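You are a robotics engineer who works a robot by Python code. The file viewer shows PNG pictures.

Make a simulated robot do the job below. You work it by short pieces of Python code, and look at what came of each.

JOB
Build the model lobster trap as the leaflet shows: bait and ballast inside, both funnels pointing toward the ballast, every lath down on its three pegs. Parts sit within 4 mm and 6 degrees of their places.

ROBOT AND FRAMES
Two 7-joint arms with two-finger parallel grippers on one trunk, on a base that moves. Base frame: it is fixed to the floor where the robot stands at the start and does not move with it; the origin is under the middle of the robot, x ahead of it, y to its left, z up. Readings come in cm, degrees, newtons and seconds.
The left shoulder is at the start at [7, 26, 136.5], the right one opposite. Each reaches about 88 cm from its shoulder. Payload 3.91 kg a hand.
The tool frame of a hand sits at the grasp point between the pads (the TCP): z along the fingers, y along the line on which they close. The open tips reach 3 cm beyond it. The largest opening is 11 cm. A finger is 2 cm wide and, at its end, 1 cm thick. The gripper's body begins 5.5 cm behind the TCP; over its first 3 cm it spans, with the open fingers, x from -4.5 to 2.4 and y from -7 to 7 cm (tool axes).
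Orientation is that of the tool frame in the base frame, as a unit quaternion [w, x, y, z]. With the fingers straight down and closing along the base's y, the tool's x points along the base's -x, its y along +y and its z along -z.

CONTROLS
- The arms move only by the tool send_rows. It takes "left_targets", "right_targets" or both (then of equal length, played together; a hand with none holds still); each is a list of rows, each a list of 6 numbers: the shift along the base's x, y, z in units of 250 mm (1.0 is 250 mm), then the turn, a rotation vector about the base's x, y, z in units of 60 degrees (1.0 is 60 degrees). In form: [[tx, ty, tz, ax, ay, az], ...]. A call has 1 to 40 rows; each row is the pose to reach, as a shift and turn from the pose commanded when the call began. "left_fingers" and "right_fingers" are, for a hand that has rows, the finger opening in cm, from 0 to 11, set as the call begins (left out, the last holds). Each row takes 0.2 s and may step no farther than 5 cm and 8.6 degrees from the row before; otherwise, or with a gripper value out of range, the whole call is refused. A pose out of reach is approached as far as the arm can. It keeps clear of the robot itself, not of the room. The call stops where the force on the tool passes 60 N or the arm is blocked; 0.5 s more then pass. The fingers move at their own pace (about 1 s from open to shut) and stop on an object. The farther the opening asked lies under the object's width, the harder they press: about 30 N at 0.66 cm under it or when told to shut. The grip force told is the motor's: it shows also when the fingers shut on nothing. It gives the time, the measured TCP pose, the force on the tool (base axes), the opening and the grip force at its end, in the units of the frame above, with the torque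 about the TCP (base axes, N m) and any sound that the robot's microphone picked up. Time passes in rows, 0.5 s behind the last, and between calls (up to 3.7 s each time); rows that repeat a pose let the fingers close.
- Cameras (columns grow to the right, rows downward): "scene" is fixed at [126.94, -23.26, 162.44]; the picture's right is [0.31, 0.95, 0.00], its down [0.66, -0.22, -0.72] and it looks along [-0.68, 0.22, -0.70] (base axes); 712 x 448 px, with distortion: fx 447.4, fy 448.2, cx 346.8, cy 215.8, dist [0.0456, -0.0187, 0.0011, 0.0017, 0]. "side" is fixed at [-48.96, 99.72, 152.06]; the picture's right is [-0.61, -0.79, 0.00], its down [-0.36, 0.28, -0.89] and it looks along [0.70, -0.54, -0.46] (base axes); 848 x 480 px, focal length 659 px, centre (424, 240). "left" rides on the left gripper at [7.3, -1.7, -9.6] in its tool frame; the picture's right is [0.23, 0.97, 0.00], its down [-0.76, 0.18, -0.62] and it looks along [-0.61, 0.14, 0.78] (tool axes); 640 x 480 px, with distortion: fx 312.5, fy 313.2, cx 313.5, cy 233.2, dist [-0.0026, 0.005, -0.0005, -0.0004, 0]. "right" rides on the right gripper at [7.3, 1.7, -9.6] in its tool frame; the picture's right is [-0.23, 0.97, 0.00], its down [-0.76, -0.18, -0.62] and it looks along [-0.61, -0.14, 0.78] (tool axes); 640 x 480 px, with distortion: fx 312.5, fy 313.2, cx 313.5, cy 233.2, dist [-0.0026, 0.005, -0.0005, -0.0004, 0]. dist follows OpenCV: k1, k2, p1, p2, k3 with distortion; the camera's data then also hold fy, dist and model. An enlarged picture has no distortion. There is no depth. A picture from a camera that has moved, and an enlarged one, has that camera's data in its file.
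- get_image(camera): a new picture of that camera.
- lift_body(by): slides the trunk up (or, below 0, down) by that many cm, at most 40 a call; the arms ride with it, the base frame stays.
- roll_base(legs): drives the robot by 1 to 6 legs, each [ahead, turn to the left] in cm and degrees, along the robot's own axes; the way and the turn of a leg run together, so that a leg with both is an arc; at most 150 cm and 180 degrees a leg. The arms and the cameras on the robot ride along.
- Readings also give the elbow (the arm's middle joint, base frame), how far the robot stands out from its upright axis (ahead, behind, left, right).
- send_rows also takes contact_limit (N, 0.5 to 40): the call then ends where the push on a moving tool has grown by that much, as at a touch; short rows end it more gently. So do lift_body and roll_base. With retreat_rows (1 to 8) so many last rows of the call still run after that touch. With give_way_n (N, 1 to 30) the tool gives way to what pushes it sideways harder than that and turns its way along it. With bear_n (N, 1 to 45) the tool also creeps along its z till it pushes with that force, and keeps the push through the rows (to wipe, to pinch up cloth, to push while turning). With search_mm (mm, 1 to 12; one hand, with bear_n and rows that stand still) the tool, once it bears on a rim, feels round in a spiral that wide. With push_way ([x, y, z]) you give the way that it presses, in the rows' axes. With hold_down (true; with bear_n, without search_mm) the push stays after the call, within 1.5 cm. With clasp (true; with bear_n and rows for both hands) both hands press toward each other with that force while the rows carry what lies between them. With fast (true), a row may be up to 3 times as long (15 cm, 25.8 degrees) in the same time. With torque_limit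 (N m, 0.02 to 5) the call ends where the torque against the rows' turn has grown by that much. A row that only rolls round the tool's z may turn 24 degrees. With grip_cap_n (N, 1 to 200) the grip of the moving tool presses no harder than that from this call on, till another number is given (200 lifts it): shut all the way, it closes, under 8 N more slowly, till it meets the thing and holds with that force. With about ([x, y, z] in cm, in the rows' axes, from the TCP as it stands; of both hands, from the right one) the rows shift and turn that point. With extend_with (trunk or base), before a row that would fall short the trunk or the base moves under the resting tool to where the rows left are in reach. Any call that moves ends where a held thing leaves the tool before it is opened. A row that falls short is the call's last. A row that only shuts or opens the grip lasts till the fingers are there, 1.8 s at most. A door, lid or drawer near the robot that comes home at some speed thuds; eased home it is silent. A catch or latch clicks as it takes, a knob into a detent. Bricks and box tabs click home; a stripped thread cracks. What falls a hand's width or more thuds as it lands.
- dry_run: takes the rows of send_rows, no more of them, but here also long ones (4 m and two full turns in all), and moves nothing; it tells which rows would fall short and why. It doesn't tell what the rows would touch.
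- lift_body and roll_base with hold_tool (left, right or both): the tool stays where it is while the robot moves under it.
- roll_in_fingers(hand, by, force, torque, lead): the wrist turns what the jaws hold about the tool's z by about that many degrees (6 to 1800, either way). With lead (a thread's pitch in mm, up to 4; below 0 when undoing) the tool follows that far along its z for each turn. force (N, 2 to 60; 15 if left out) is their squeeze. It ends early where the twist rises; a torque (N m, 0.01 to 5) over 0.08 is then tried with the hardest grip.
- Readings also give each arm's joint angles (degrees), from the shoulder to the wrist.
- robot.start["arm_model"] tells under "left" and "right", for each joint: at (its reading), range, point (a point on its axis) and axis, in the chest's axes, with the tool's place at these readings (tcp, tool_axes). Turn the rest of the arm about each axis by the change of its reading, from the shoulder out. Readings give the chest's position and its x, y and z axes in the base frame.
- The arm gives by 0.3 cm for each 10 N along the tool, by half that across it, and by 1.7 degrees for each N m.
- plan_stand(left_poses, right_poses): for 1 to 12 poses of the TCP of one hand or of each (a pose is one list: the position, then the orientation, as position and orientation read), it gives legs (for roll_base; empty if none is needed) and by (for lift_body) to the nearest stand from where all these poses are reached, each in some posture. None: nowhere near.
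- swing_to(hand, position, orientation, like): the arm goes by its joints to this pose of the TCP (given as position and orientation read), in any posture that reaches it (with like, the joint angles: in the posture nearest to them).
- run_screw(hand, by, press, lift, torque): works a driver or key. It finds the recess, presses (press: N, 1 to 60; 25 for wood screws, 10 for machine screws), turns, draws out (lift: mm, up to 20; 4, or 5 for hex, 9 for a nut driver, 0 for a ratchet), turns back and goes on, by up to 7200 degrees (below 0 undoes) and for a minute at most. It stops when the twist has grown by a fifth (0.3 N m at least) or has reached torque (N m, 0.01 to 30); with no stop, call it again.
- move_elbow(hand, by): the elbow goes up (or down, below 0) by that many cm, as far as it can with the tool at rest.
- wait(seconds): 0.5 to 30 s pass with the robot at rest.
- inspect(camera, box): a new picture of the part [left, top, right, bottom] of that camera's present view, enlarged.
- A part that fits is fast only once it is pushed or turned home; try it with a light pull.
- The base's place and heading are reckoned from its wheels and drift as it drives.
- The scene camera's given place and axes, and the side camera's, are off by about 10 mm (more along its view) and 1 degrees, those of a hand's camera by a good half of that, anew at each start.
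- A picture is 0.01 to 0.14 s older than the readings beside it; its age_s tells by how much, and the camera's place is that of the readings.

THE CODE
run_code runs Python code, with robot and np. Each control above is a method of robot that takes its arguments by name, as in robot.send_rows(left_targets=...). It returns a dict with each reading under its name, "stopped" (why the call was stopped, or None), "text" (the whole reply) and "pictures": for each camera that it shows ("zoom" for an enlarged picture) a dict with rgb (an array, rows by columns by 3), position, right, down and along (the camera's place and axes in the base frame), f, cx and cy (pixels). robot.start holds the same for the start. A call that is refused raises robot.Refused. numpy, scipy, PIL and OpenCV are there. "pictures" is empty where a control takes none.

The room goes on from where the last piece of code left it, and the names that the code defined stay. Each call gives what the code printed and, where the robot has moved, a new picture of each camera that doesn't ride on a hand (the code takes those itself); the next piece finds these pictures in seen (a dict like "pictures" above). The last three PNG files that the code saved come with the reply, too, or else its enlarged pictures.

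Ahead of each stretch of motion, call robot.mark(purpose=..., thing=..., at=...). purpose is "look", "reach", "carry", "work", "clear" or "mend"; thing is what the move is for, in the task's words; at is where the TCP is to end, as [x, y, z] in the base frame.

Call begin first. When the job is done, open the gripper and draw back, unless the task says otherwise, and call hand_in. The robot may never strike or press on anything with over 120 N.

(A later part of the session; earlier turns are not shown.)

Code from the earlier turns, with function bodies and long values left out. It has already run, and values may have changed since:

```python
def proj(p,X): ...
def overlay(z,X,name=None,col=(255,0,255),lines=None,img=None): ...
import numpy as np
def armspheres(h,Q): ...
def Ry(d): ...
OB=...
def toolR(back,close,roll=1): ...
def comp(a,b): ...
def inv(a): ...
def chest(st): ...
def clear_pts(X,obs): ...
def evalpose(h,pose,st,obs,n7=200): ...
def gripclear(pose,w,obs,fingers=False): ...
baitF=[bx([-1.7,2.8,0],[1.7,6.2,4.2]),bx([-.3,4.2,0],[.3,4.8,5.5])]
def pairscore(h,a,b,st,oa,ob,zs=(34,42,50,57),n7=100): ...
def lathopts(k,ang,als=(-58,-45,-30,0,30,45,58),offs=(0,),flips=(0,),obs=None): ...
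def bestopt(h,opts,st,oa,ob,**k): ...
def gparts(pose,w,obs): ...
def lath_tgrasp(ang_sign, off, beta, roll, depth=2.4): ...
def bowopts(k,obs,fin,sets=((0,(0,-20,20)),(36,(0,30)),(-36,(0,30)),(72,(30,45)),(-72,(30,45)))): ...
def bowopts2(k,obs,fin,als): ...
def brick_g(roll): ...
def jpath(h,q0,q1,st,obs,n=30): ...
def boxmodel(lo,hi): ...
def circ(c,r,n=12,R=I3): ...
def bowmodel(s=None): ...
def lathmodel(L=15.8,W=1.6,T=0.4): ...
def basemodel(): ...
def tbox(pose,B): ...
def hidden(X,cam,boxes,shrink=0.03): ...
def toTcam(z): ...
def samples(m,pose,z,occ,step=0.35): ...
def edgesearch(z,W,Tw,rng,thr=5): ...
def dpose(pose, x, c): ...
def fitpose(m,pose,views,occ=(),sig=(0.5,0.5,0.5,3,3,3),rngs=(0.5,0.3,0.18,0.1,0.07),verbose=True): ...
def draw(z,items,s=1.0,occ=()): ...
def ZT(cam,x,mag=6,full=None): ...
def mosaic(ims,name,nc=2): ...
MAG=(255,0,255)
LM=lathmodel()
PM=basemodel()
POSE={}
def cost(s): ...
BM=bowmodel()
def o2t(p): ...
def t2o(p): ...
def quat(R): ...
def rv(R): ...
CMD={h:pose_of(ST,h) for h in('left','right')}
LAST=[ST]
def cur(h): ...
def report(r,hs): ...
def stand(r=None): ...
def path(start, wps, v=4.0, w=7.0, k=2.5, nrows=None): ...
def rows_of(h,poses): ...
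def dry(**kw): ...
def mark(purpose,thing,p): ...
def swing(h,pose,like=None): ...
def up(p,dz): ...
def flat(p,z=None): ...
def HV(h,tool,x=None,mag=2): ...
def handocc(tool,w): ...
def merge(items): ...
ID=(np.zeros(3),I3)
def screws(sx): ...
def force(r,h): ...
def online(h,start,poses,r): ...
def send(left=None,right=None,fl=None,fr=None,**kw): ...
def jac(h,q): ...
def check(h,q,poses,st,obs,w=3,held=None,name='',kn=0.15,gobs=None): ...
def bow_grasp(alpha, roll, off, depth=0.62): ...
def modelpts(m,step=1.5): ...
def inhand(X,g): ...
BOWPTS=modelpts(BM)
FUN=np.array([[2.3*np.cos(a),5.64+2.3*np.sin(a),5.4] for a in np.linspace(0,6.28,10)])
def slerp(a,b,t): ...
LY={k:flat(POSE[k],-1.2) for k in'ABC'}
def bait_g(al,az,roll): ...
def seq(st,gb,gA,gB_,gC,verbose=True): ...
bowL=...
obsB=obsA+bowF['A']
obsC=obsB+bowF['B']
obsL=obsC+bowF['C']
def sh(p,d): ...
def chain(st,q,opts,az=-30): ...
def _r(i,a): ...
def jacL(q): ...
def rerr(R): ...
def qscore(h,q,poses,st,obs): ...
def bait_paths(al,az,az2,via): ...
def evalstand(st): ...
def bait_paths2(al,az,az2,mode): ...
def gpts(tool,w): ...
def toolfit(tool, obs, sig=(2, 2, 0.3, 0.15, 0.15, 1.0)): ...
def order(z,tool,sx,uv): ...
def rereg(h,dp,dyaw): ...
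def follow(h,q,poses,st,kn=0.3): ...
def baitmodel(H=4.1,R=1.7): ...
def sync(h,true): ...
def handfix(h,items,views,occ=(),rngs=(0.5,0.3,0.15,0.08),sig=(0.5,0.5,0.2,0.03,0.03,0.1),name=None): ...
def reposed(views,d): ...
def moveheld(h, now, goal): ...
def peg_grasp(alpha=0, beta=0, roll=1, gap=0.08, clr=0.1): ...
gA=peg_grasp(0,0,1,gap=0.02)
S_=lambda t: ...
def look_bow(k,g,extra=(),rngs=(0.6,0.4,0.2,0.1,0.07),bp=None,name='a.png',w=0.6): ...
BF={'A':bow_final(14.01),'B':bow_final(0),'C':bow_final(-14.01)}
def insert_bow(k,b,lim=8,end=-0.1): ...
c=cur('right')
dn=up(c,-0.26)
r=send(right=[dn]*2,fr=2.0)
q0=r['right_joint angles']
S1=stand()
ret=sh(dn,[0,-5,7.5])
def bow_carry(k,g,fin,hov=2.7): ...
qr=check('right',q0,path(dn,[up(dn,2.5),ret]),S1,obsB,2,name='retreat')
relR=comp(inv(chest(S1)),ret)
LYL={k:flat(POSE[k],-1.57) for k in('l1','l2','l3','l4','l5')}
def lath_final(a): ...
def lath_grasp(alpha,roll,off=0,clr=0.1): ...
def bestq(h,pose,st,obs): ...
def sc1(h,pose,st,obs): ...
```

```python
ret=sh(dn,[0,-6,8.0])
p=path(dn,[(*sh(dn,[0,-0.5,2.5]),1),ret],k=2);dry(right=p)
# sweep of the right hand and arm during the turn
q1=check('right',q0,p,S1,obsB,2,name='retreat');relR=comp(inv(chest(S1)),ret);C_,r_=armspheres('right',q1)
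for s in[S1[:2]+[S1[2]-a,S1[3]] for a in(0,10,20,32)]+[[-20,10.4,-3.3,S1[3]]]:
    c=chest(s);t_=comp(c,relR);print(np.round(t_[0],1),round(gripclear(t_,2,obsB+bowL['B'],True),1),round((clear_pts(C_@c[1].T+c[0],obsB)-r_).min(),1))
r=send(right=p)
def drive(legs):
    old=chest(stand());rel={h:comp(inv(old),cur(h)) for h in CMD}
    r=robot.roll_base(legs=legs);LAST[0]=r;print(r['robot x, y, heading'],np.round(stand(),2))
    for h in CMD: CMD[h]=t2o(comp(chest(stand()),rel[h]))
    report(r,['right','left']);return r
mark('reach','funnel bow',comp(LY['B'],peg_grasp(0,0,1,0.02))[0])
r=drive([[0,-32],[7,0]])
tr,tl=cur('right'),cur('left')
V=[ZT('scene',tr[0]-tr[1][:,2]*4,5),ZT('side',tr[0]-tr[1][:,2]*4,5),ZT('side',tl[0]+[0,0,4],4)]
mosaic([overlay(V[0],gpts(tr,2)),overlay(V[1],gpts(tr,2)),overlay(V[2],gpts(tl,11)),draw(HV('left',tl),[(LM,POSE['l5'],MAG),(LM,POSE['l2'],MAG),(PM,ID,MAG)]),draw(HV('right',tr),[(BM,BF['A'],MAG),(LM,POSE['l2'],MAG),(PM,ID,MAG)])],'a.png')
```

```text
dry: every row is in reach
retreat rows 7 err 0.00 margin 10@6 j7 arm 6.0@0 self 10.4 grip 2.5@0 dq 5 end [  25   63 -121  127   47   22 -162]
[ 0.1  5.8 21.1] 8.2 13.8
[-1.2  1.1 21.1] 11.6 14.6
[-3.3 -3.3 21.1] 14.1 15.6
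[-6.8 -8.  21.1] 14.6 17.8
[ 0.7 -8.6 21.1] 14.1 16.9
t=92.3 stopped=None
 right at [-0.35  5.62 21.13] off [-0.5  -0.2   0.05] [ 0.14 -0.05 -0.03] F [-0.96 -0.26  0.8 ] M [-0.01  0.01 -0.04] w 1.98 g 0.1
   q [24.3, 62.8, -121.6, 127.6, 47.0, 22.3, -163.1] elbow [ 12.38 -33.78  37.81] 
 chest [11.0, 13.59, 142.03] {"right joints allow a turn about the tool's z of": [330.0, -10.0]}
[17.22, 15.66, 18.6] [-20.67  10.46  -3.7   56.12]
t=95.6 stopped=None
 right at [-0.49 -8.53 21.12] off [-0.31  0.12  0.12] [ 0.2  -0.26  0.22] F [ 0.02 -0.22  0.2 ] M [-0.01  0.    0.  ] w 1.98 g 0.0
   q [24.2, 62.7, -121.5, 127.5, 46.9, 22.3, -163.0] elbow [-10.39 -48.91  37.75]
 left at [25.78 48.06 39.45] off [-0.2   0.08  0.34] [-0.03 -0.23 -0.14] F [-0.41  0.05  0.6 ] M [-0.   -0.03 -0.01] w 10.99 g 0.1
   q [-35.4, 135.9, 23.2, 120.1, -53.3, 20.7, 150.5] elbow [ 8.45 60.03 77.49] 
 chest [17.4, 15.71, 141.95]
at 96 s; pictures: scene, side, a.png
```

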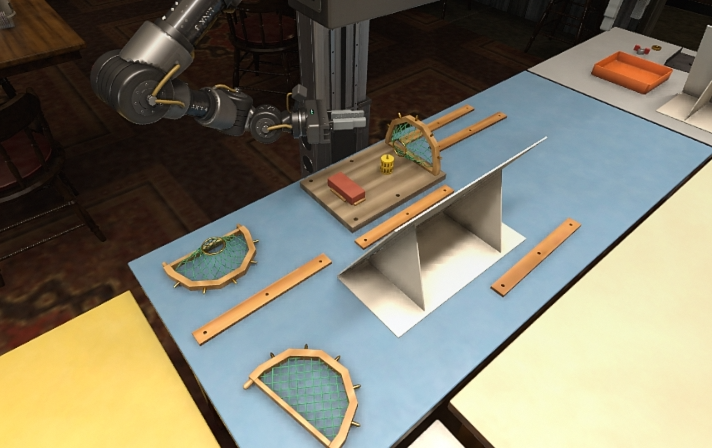

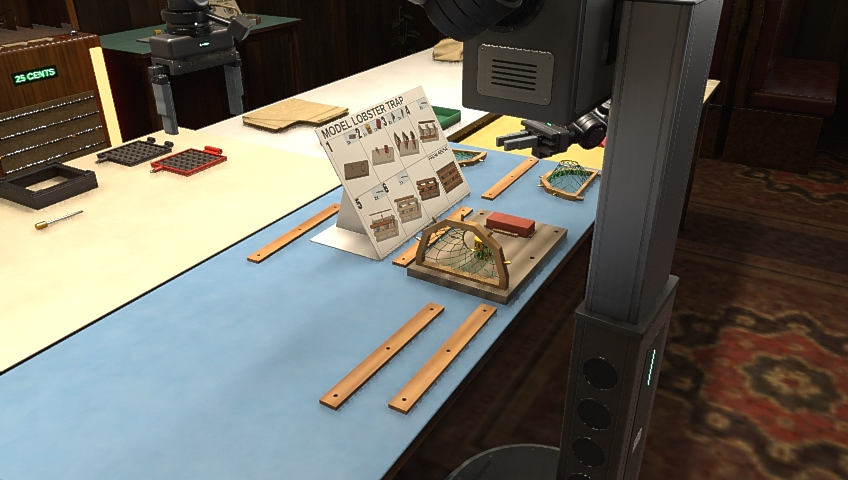

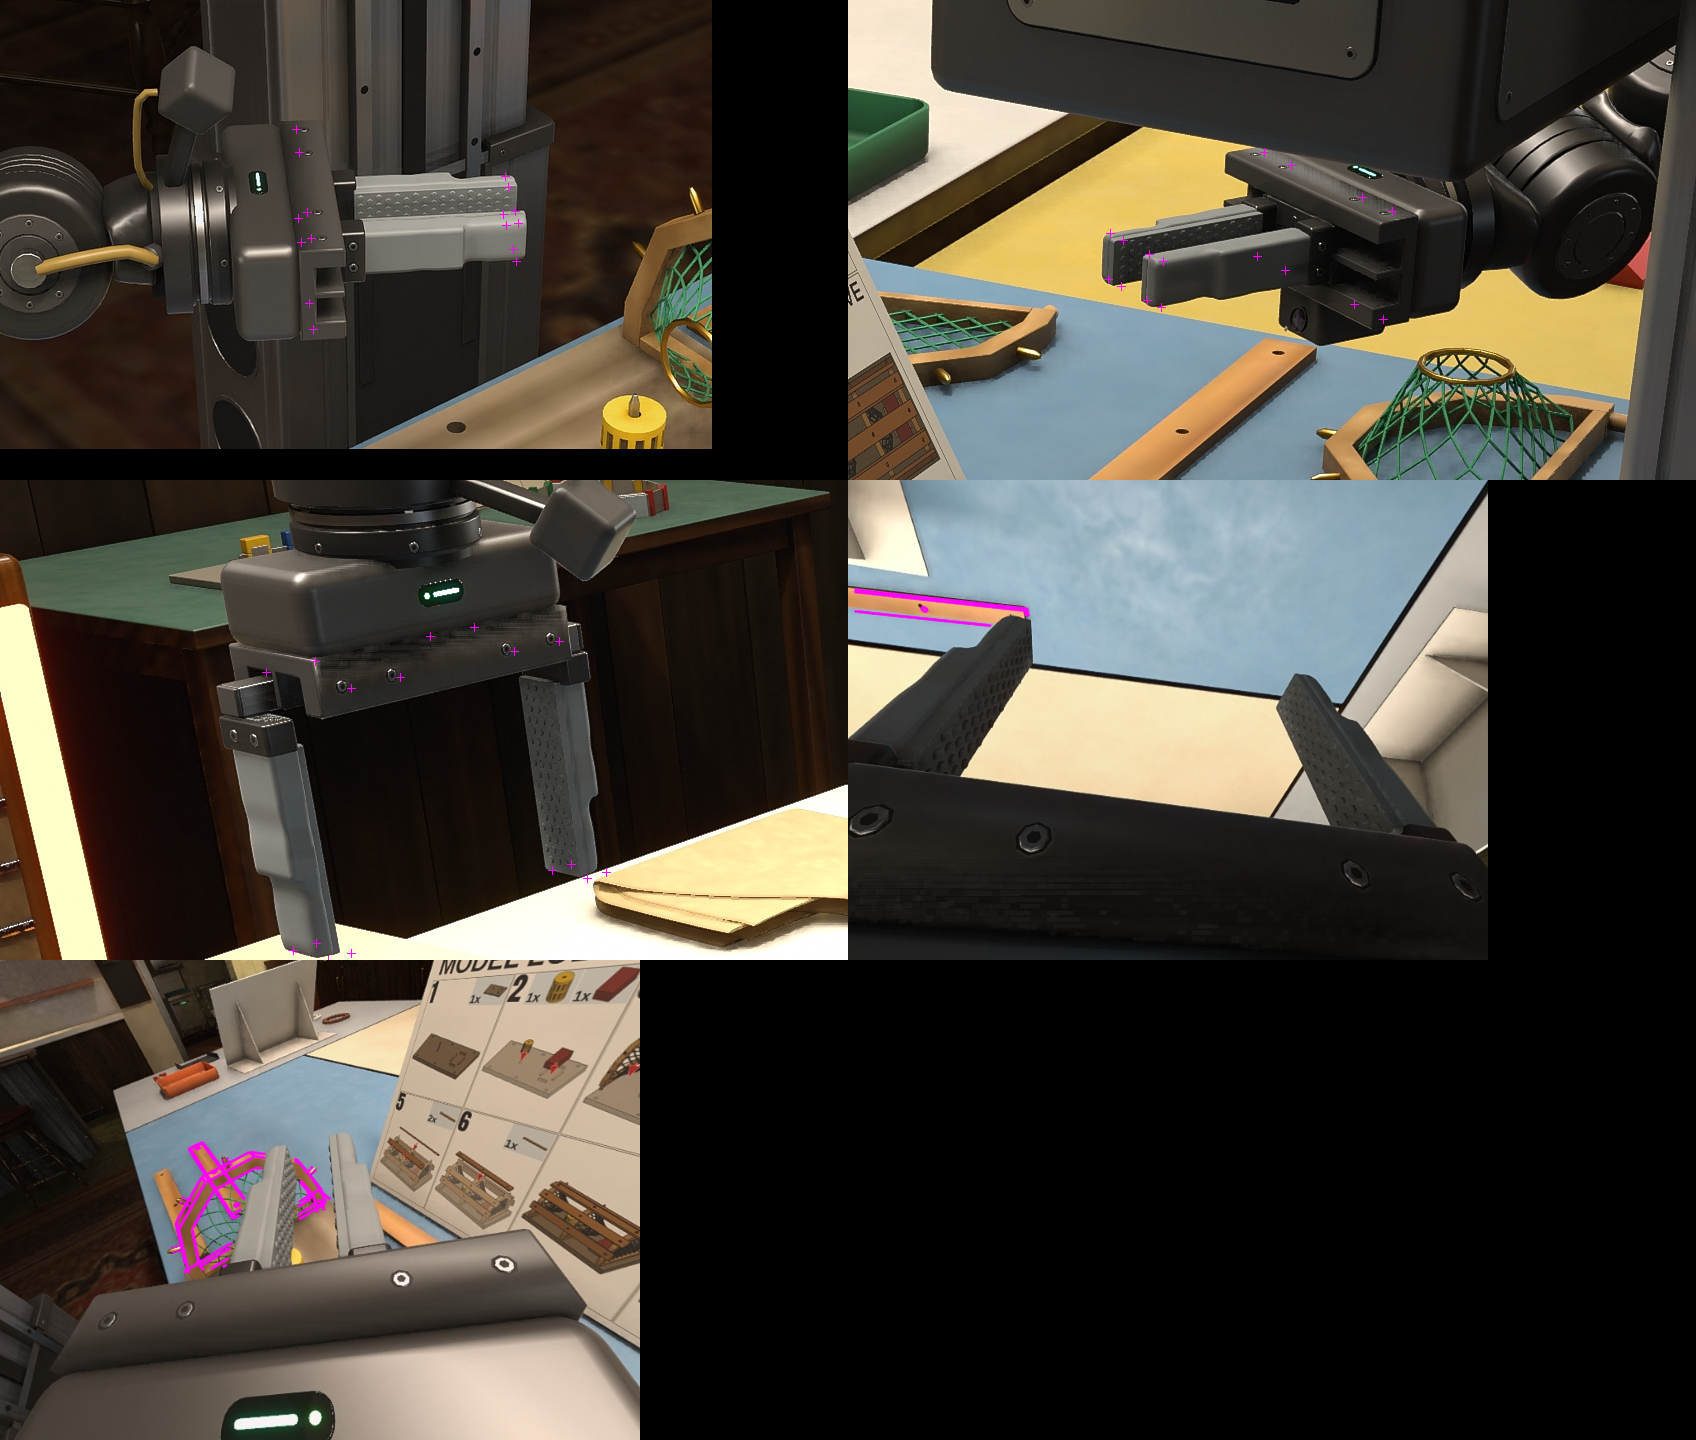

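```python
def match(z,tool,sx,uv,shift):
    L=screws(sx);pr=proj(z,L@tool[1].T+tool[0])+shift;uv=np.array(uv,float)
    return (z,L[[int(np.argmin(np.linalg.norm(pr-u,axis=1))) for u in uv]],uv)
t1=toolfit(tr,[match(V[0],tr,1,[(305,129.5),(308,153),(318,212),(322,238)],[10,0]),match(V[1],tr,1,[(407,154),(506,199),(535,213)],[-9,1])])
t2=toolfit(tl,[match(V[2],tl,1,[(342,206),(392,195),(506,169),(550,158)],[-9,-2])],sig=(0.6,0.6,0.3,0.1,0.1,0.5))
Va=[ZT('scene',[0,14,5],5),ZT('side',[0,14,5],5)]
POSE['A']=fitpose(BM,BF['A'],Va,baitF+[OB['base']],rngs=(0.25,0.12,0.07));print('A',POSE['A'][0],rv(POSE['A'][1]@BF['A'][1].T))
rereg('right',t1[0]-tr[0],0)
CMD['left']=t2o((t2[0],cur('left')[1]))
t=handfix('right',[(BM,POSE['A']),(LM,POSE['l2']),(LM,POSE['l1']),(LM,POSE['l3'])],[HV('right',cur('right')),HV('right',cur('right'),[0,18,6],2.5)],sig=(0.1,0.1,0.1,0.3,0.3,0.6))
st=stand();gB=peg_grasp(0,0,1,0.02);aB,bB,wB=bow_carry('B',gB,BF['B']);yb=LY['B'][1][:,1]
p=path(cur('right'),[sh(up(aB,11),yb*1.0),(*sh(up(aB,3),yb*0.3),1.8)],k=3)
q=check('right',LAST[0]['right_joint angles'],p,st,obsB+bowL['B'],2,name='B');d=dry(right=p)
```

```text
tool d [ 0.22  0.37 -0.03 -0.01 -0.02  0.26] rms 0.3458323449913026
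tool d [ 0.22  0.18  0.09 -0.03  0.    0.17] rms 0.2979886741589419
fit d [ 0.01  0.01  0.02 -0.04  0.01 -0.07] sd [0.01 0.01 0.01 0.1  0.08 0.06] inl ['276/438', '312/440']
A [ 0.01 14.01  0.02] [-0.04  0.01 -0.07]
fit d [ 0.12  0.12  0.01  0.16  0.04 -0.37] sd [0.   0.02 0.01 0.03 0.04 0.01] inl ['513/890', '626/858']
right true-cmd [ 0.05 -0.07  0.07] [-0.16 -0.04  0.37]
B rows 23 err 0.00 margin 10@0 j7 arm 11.7@22 self 10.4 grip 5.5@22 dq 11 end [  52   75 -100   96  -44  -14  -79]
dry: every row is in reach
at 96 s; pictures: scene, side, 277_zoom.png, 278_zoom.png, 280_zoom.png
```

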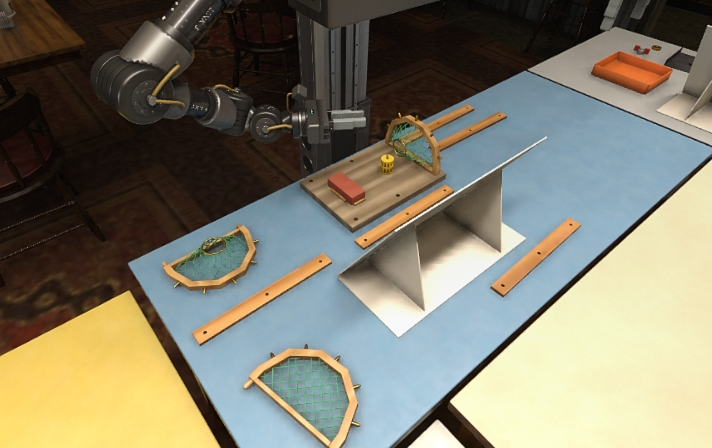

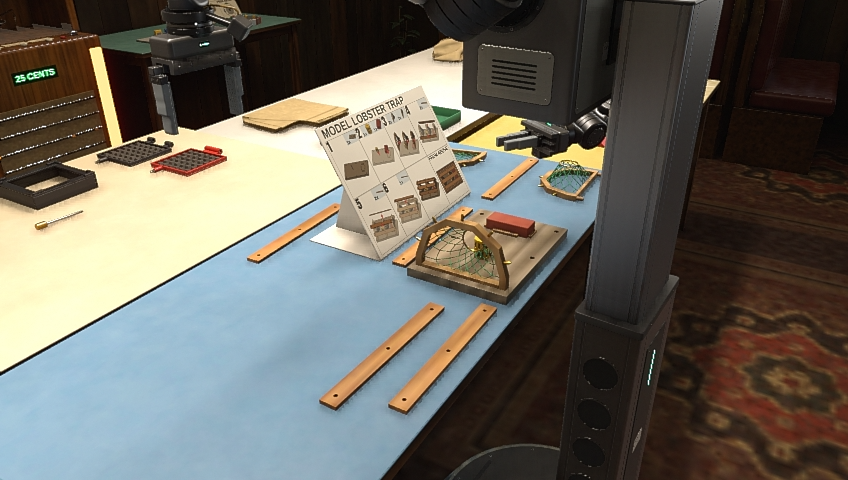

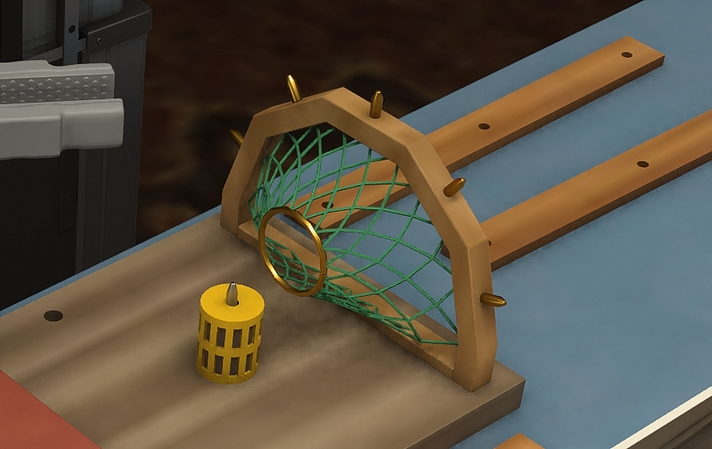

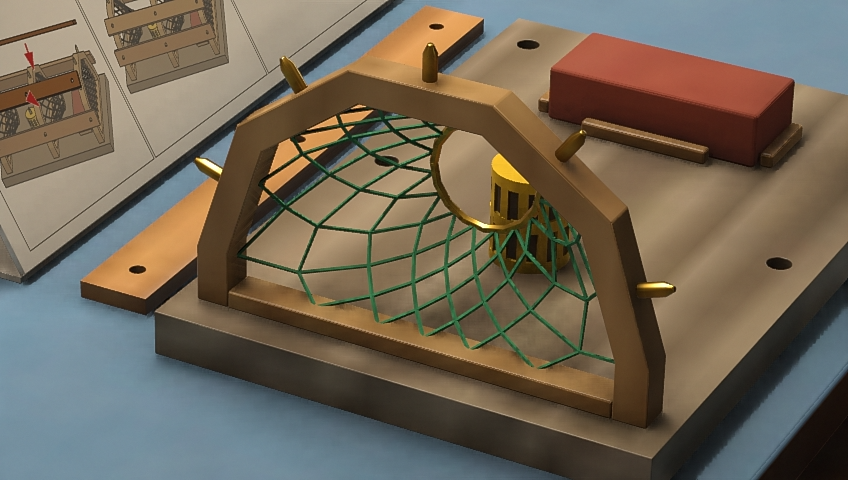

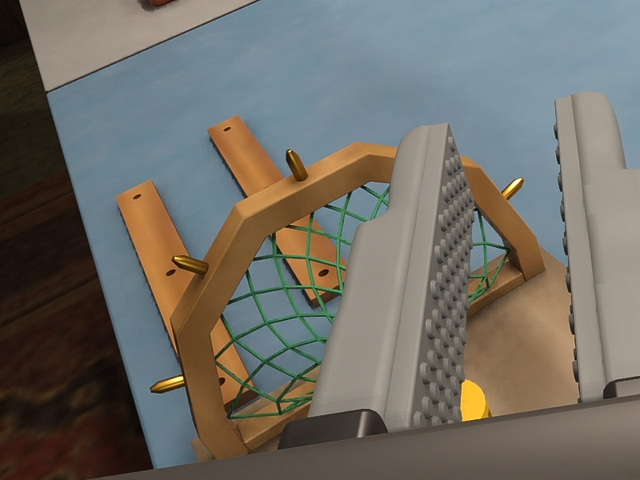

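```python
r=send(right=p)
def hover_bow(k,a,others):
    tool=cur('right');c=a[0]+[0,0,-2.5]
    hv=[HV('right',tool),HV('right',tool,c-LY[k][1][:,1],2)]
    t=handfix('right',[(BM,POSE[k])]+others,hv,sig=(0.5,0.5,0.2,0.15,0.15,0.3),rngs=(0.5,0.3,0.15,0.08,0.06))
    V=[ZT('scene',tool[0]+[0,0,2]),ZT('side',tool[0]+[0,0,2])]
    d=comp(tool,inv(t))
    mosaic([draw(z,[(BM,comp(d,POSE[k]),MAG)]) for z in hv]+[overlay(z,gpts(t,2.0)) for z in V],'a.png');return t
t=hover_bow('B',aB,[(LM,POSE['l4'])])
```

```text
t=100.7 stopped=None
 right at [  7.37 -45.53   4.2 ] off [0.02 0.19 0.05] [ 0.3  -0.29 -0.01] F [ 1.04 -0.63 -0.2 ] M [-0.01 -0.01  0.01] w 1.98 g 0.1
   q [52.3, 75.3, -101.0, 96.7, -42.9, -13.7, -78.9] elbow [ -7.62 -52.09  48.16] 
 chest [17.85, 15.86, 141.88] {"right joints allow a turn about the tool's z of": [250.0, -90.0]}
fit d [-0.39  0.1  -0.1  -0.06  0.32 -0.44] sd [0.01 0.01 0.02 0.13 0.18 0.04] inl ['331/347', '203/206']
right true-cmd [ 0.37 -0.11  0.09] [ 0.06 -0.32  0.44]
at 101 s; pictures: scene, side, a.png
```

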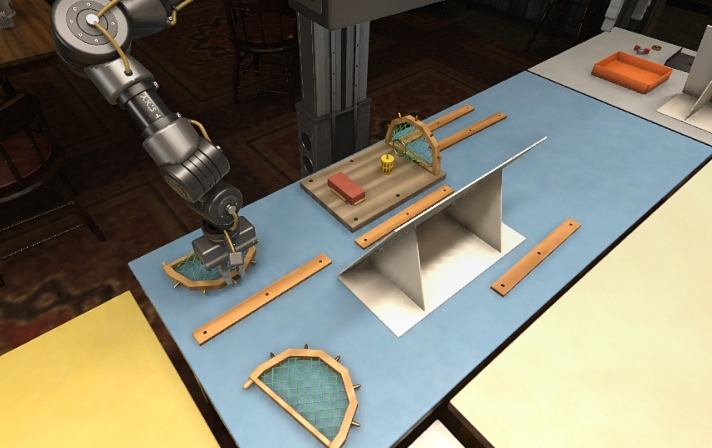

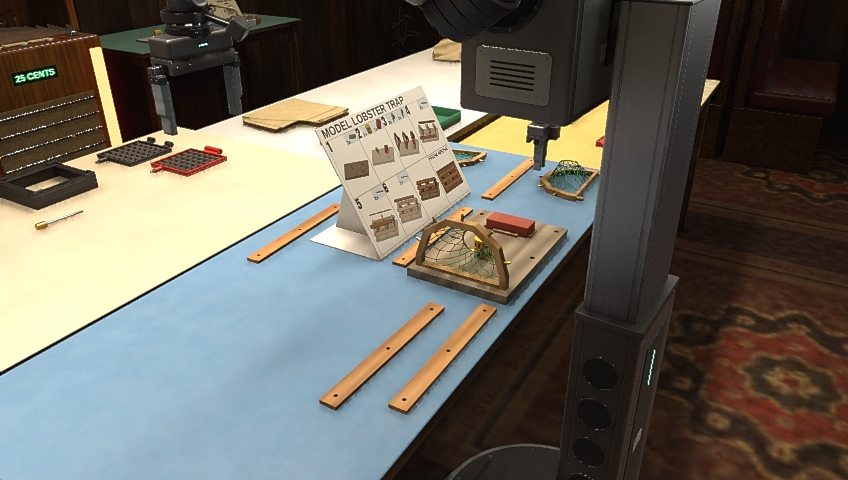

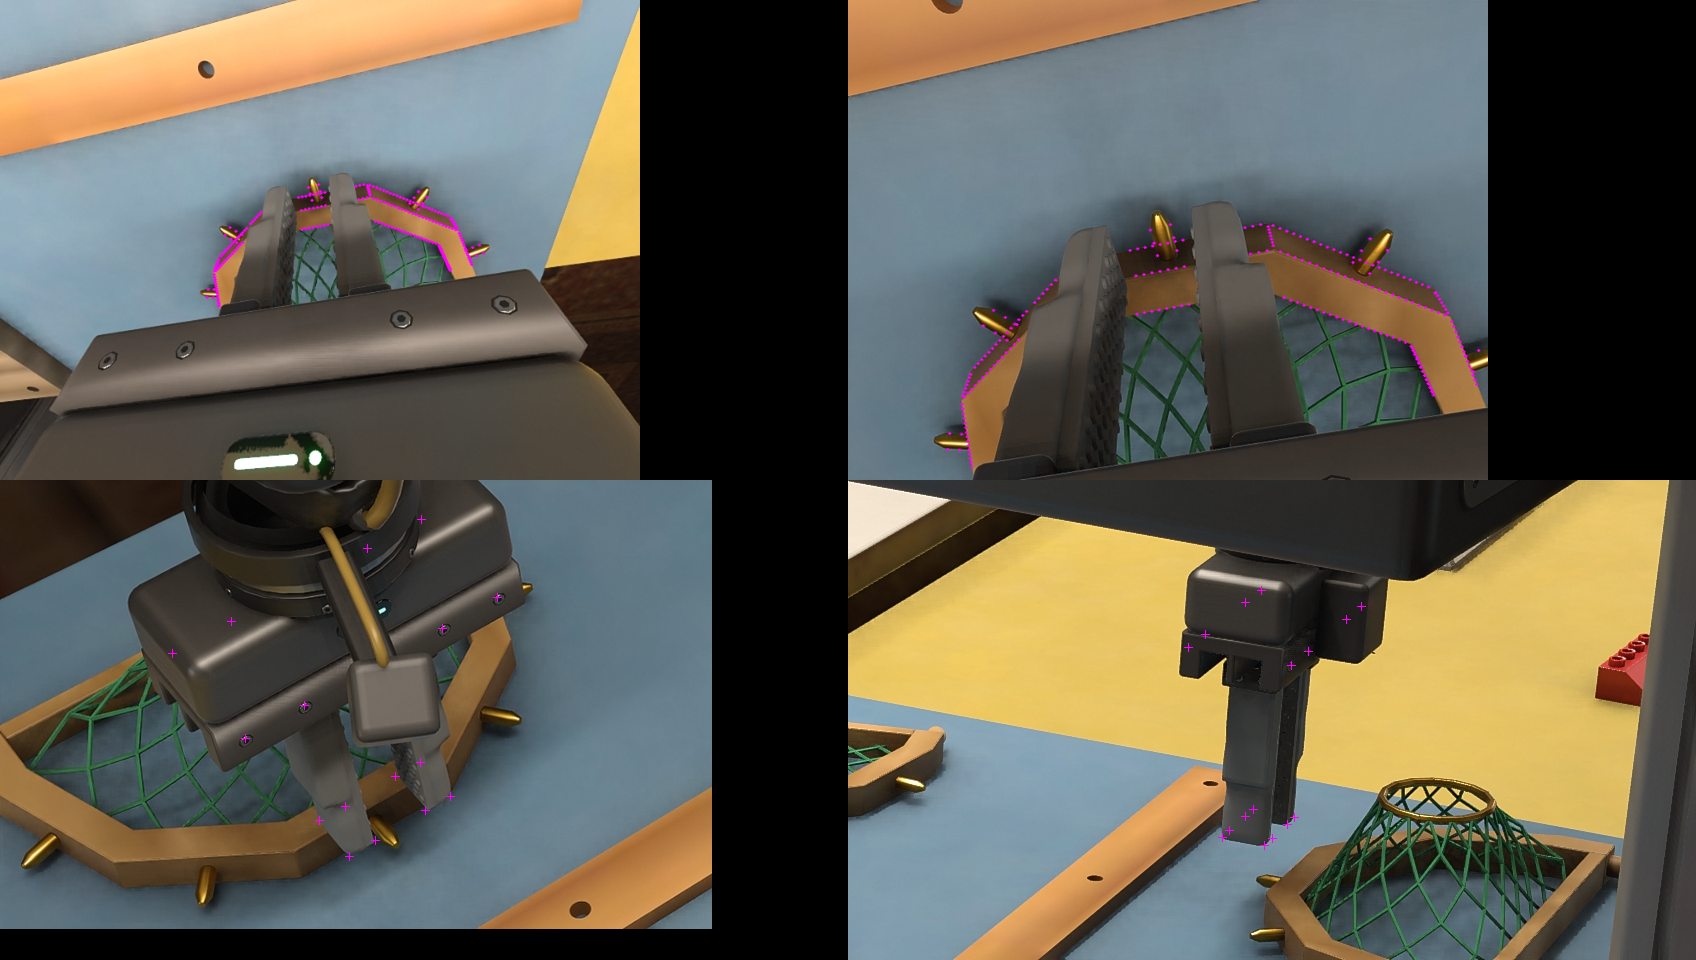

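```python
def pinch(k,a,t):
    sync('right',(t[0],cur('right')[1]));yb=LY[k][1][:,1]
    r=send(right=path(cur('right'),[(*sh(a,yb*0.3+[0,0,1.8]),0.4),(*sh(a,yb*0.3+[0,0,0.3]),0.3),(*a,0.15)],k=1.5),contact_limit=4)
    assert not r['stopped']
    tool=cur('right');hv=[HV('right',tool,a[0]+[0,0,-2.5]-yb,2),HV('right',tool,a[0]+[0,0,-2.5],4)]
    t=handfix('right',[(BM,POSE[k])],hv,sig=(0.3,0.3,0.1,0.1,0.1,0.3),rngs=(0.2,0.1,0.06))
    e=LY[k][1].T@(t[0]-a[0]);print('error in bow axes',e);mosaic([z['rgb'] for z in hv],'a.png')
    assert abs(e[0])<0.25 and e[1]<0.2 and e[2]<0.2
    r=send(right=[a]*2,fr=0);assert 0.2<r['right_gripper_width']<0.8
    return r
rereg('right',[0,0,0],0.45)
gB=peg_grasp(0,0,1,0.02,0.12);aB,bB,wB=bow_carry('B',gB,BF['B'])
r=pinch('B',aB,t)
st=stand();p=path(aB,wB,w=6.5,k=3);obs=obsB
check('right',r['right_joint angles'],p,st,obs,0.6,held=inhand(np.vstack([BOWPTS,FUN]),gB),name='carry',gobs=obs)
print(np.round([clear_pts(inhand(np.vstack([BOWPTS,FUN]),gB)@x[1].T+x[0],obs).min() for x in p],1));d=dry(right=p)
```

```text
t=103.8 stopped=None
 right at [  6.64 -45.49   1.17] off [-0.42  0.24 -0.  ] [ 0.2  -0.15 -0.04] F [ 0.26 -0.43 -0.4 ] M [ 0.03 -0.   -0.02] w 1.98 g 0.0
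   q [48.4, 72.7, -101.9, 92.9, -38.0, -13.5, -79.8] elbow [ -6.72 -51.45  46.33] 
 chest [17.85, 15.86, 141.88] {"right joints allow a turn about the tool's z of": [260.0, -90.0]}
fit d [ 0.03 -0.07  0.03 -0.    0.   -0.03] sd [0.03 0.01 0.05 0.17 0.18 0.12] inl ['115/122', '33/37']
right true-cmd [-0.03  0.07 -0.03] [ 0.   -0.    0.03]
error in bow axes [-0.07 -0.03 -0.03]
t=104.8 stopped=None
 right at [  6.63 -45.5    1.15] off [-0.42  0.23 -0.02] [ 0.2  -0.15 -0.04] F [-0.44 -0.58 -0.4 ] M [-0.    0.04  0.02] w 0.49 g 30.5
   q [48.4, 72.6, -101.9, 92.8, -38.0, -13.5, -79.9] elbow [ -6.92 -51.38  45.99] 
 chest [17.84, 15.86, 141.88] {'left_mean force': [0.09, -0.11, -0.19], 'right_mean force': [0.41, 0.01, 0.01], "right joints allow a turn about the tool's z of": [260.0, -90.0]}
carry rows 28 err 0.00 margin 15@27 j7 arm 10.1@27 self 13.0 grip 8.7@27 dq 5 held 1.0@2 end [  35   54 -112  113   11   33 -157]
[0.2 0.5 1.  1.8 2.5 2.9 3.1 3.1 3.2 3.3 3.5 3.8 4.2 4.6 4.7 4.7 4.6 4.5 2.7 2.6 3.  3.7 3.6 3.  2.1 1.4 1.  0.9]
dry: every row is in reach
at 105 s; pictures: scene, side, a.png
```

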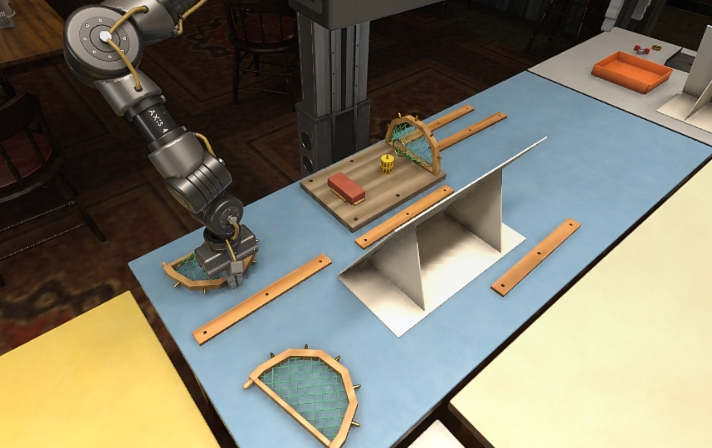

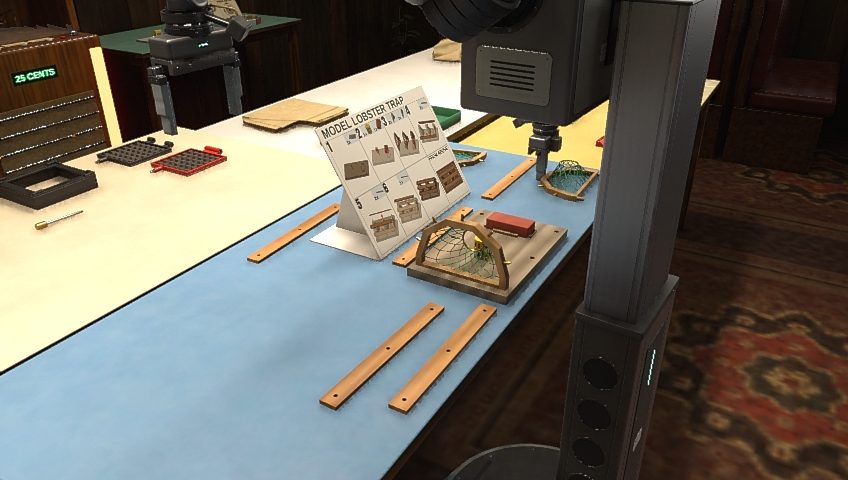

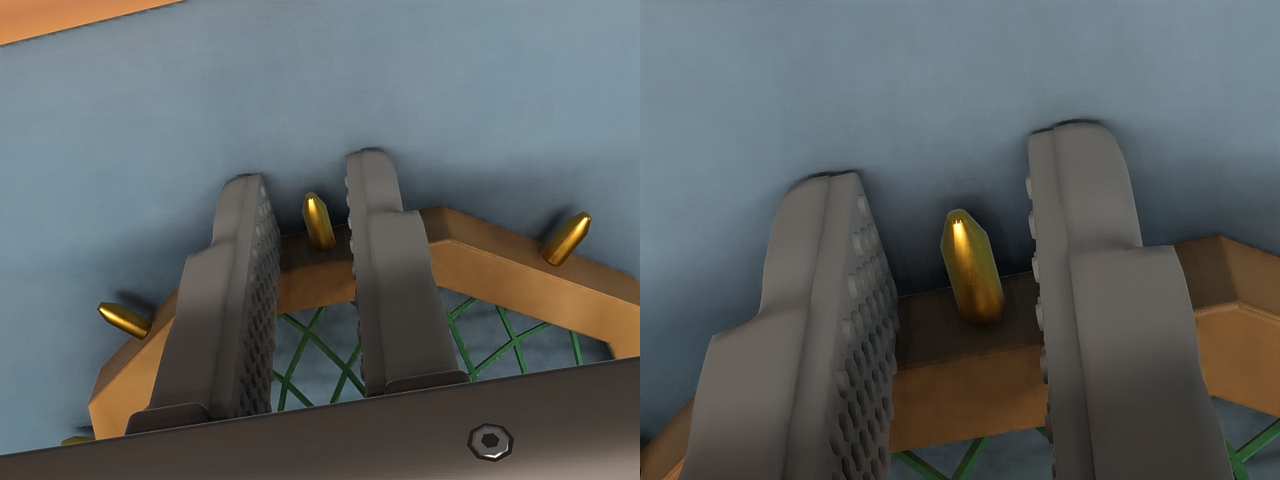

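```python
wB[2]=(wB[2][0]+[0,0,2],wB[2][1]);wB[3]=(*sh(bB,[0,-2,7.5]),2.6)
p=path(aB,wB,w=6.5,k=3);d=dry(right=p);assert 'every row' in d['text']
mark('carry','funnel bow',bB[0])
r=send(right=p)
b,V=look_bow('B',gB,extra=tbox(POSE['A'],BM['B']))
```

```text
dry: every row is in reach
t=111.3 stopped=None
 right at [-0.31 -2.2  15.6 ] off [-0.31  0.17 -0.11] [ 0.13  0.38 -0.17] F [ 0.33 -0.24 -1.1 ] M [0.   0.01 0.01] w 0.49 g 29.9
   q [34.1, 53.5, -111.3, 113.2, 11.4, 32.7, -156.9] elbow [ -3.39 -45.14  34.7 ] 
 chest [17.75, 15.8, 141.96] {"right joints allow a turn about the tool's z of": [330.0, -20.0]}
fit d [ 0.08  0.01 -0.12 -0.07  0.18 -0.6 ] sd [0.01 0.01 0.01 0.1  0.08 0.08] inl ['210/287', '295/426']
bow [ 0.06 -0.    2.58] tilt [-0.07  0.18 -0.6 ] feet off [[ 0.06  0.09  0.81]
 [ 0.06 -0.1   0.75]]
at 111 s; pictures: scene, side, a.png
```

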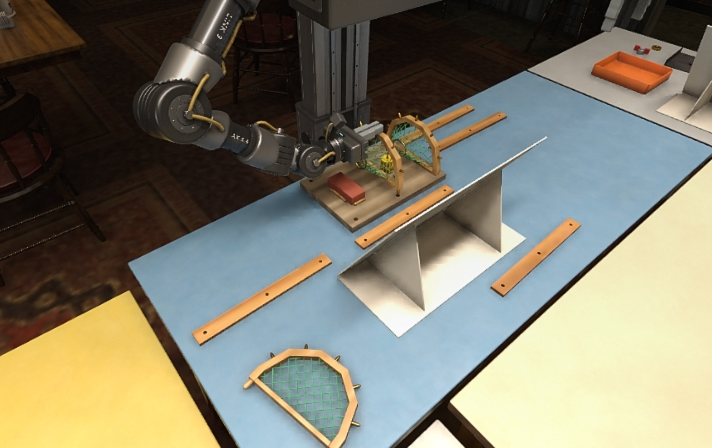

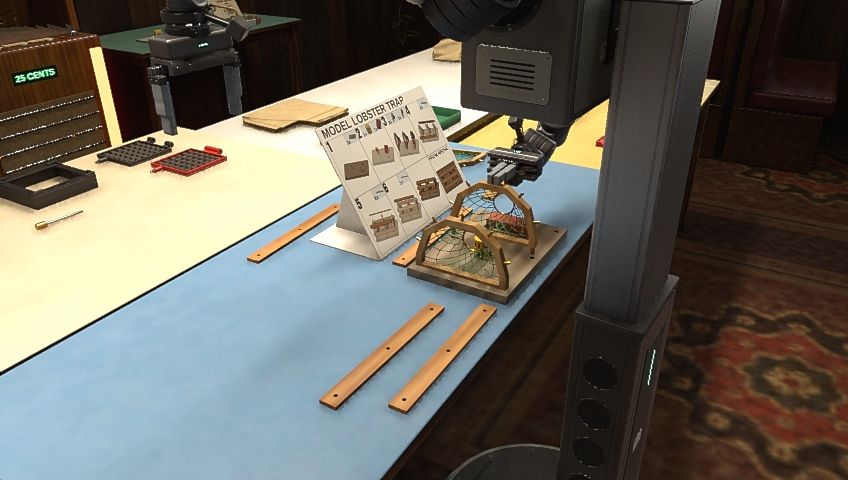

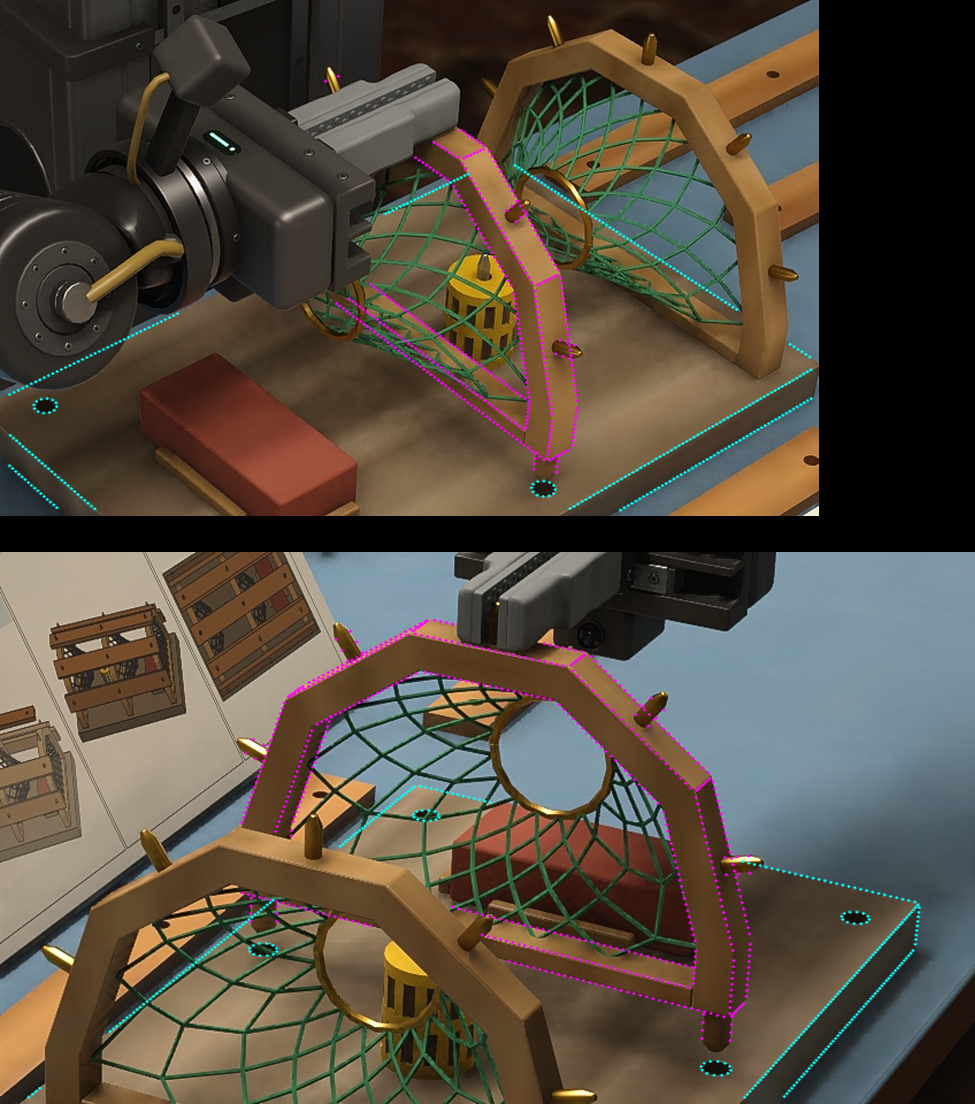

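```python
h0=comp(inv(cur('right')),b)
r=insert_bow('B',b,end=-0.08)
b,V=look_bow('B',gB,bp=BF['B'] if not r['stopped'] else comp(cur('right'),h0),extra=tbox(POSE['A'],BM['B']),rngs=(0.3,0.2,0.1,0.07))
```

```text
t=116.1 stopped=None
 right at [-0.46 -2.12 13.1 ] off [-0.38  0.26  0.05] [ 0.22 -0.11  0.21] F [ 0.08 -0.35  3.3 ] M [0.03 0.07 0.02] w 0.49 g 30.4
   q [32.8, 50.9, -111.1, 107.5, 11.4, 36.2, -157.6] elbow [ -3.17 -44.08  33.99] 
 chest [17.72, 15.79, 141.97] {"right joints allow a turn about the tool's z of": [340.0, -20.0]}
fit d [ 0.03  0.01  0.02 -0.12 -0.03 -0.15] sd [0.01 0.01 0.01 0.11 0.08 0.08] inl ['211/286', '294/415']
bow [ 0.03 -0.    0.02] tilt [-0.12 -0.03 -0.15] feet off [[ 0.03  0.02 -1.78]
 [ 0.03 -0.03 -1.77]]
at 116 s; pictures: scene, side, a.png
```

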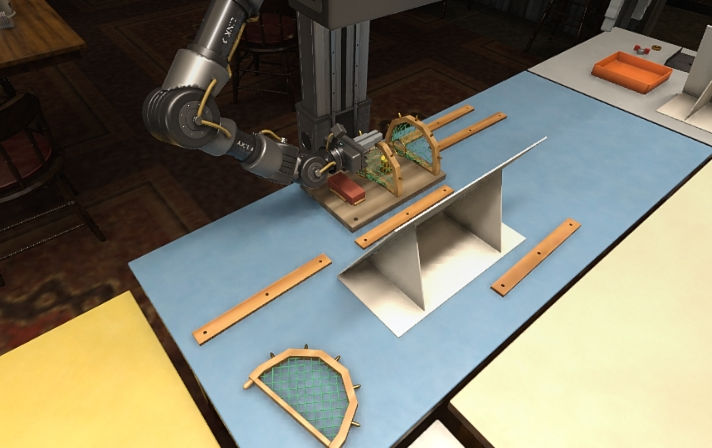

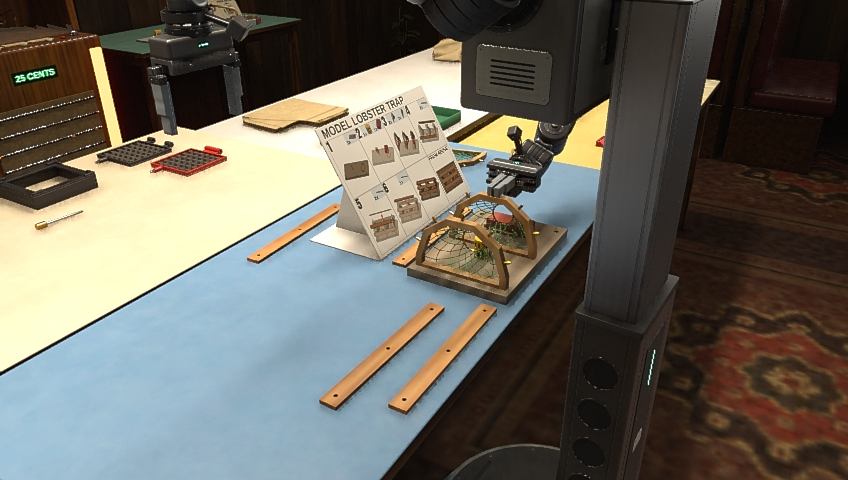

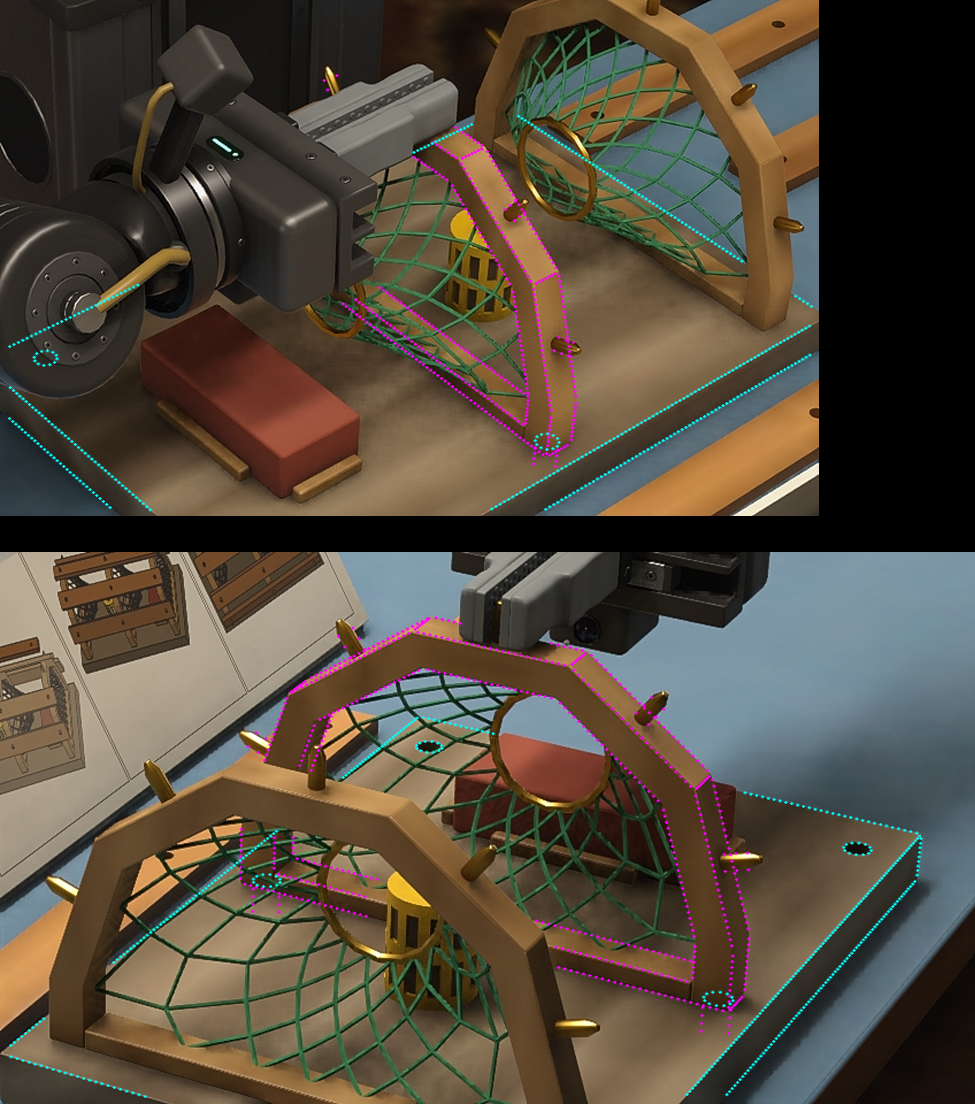

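```python
POSE['B']=b
st=stand();q0=LAST[0]['right_joint angles'];c=cur('right');print(np.round(st,1))
for roll in(1,-1):
  for al in(0,-8):
    g=peg_grasp(al,0,roll,0.02,0.12);a,b_,w=bow_carry('C',g,BF['C'])
    for tm in(0.45,0.6):
        p=path(c,[(*sh(c,[0,-0.7,2.6]),1),(*sh(c,[0,-7,5]),3),(np.array([14,-37,15.]),slerp(c[1],a[1],tm)),sh(a,[0,0,9]),(*up(a,3),2)],k=3)
        q=check('right',q0,p+path(up(a,3),[a]),st,obsC,2,name=f'{roll} {al} {tm} pick')
    check('right',q,path(a,w+[b_],k=3),st,obsC,0.6,held=inhand(BOWPTS,g),name='   carry',gobs=obsC)
for off,be in((-2.6,-15),(-2.4,-25)):
  for r_ in(1,-1):
    f=comp(lath_final(72),lath_tgrasp(1,off,be,r_));print(off,be,r_,'tool x',np.round(f[1][:,0],2),round(gripclear(f,2,obsL,True),2),bestq('right',f,st,obsL))
for al in(10,20):
  for r_ in(1,-1):
    f=comp(LYL['l5'],lath_grasp(al,r_,8));print(al,r_,'tool x',np.round(f[1][:,0],2),round(gripclear(f,5,obsL),2),bestq('left',f,st,obsL))
```

```text
[-20.6  10.6  -3.2  56.1]
1 0 0.45 pick rows 30 err 0.00 margin 1@14 j7 arm 4.0@29 self 14.5 grip 2.6@0 dq 7 end [  71   28 -138   40  -36   25 -163]
1 0 0.6 pick rows 29 err 0.00 margin 2@14 j7 arm 4.0@28 self 14.5 grip 2.6@0 dq 8 end [  71   28 -138   40  -36   25 -163]
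   carry rows 27 err 0.00 margin 4@11 j7 arm 4.0@0 self 14.5 grip 4.4@1 dq 7 held -0.1@24 end [  43   62 -127   98   24   57 -150]
1 -8 0.45 pick rows 30 err 0.00 margin 1@14 j7 arm 6.0@29 self 13.9 grip 2.6@0 dq 7 end [  68   27 -140   29  -31   42 -164]
1 -8 0.6 pick rows 29 err 0.00 margin 0@15 j7 arm 6.0@28 self 13.9 grip 2.6@0 dq 7 end [  68   27 -140   29  -31   42 -164]
   carry rows 27 err 0.00 margin 5@10 j7 arm 6.0@0 self 14.0 grip 6.3@1 dq 8 held -0.1@24 end [  32   60 -115   91   27   67 -146]
-1 0 0.45 pick rows 40 err 0.00 margin 14@39 j4 arm 5.5@39 self 12.9 grip 2.6@0 dq 10 end [ 62  24 -98  16 -59  11 -19]
-1 0 0.6 pick rows 40 err 0.00 margin 14@39 j4 arm 5.5@39 self 12.8 grip 2.6@0 dq 11 end [ 62  24 -98  16 -59  11 -19]
   carry rows 27 err 0.00 margin 5@8 j5 arm 5.7@0 self 12.9 grip 6.2@26 dq 9 held -0.1@24 end [  4  63 -61  98 -29  56   6]
-1 -8 0.45 pick rows 40 err 0.00 margin 13@39 j4 arm 5.2@39 self 12.6 grip 2.6@0 dq 12 end [  63   23 -133   15  -42   45    4]
-1 -8 0.6 pick rows 40 err 0.00 margin 13@39 j4 arm 5.2@39 self 12.6 grip 2.6@0 dq 13 end [  63   23 -133   15  -42   45    4]
   carry rows 27 err 0.00 margin 5@9 j5 arm 5.2@0 self 12.6 grip 4.3@26 dq 12 held -0.1@24 end [  6  59 -62  91 -33  66   1]
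-2.6 -15 1 tool x [-0.08  0.97  0.25] 0.91 [-15.41   3.2  -36.42 126.08  65.48 -86.89  53.02]
-2.6 -15 -1 tool x [ 0.08 -0.97 -0.25] 0.43 [ 29.62  34.3  -74.91 126.08 -65.48 -64.1   53.02]
-2.4 -25 1 tool x [-0.13  0.91  0.4 ] 0.77 [  38.85   44.    -95.79  125.32  -23.21  -50.66 -153.03]
-2.4 -25 -1 tool x [ 0.13 -0.91 -0.4 ] -0.56 [  0.23  30.38 -34.24 124.42 -64.43 -53.93  16.81]
10 1 tool x [-0.04  0.98 -0.17] 7.66 [ 47.47  -0.05 -15.91  25.41 -46.9  -60.33 -29.74]
10 -1 tool x [ 0.04 -0.98  0.17] 7.29 [ 46.73  -0.26 -14.32  26.57 -45.89 -61.84 148.72]
20 1 tool x [-0.04  0.94 -0.34] 7.14 [  66.35    6.83 -116.45   34.12  -39.67   23.25   45.26]
20 -1 tool x [ 0.04 -0.94  0.34] 6.92 [  66.51    6.87 -117.13   34.45  -39.14   23.46 -134.07]
at 116 s; pictures: none, as the robot has not moved
```

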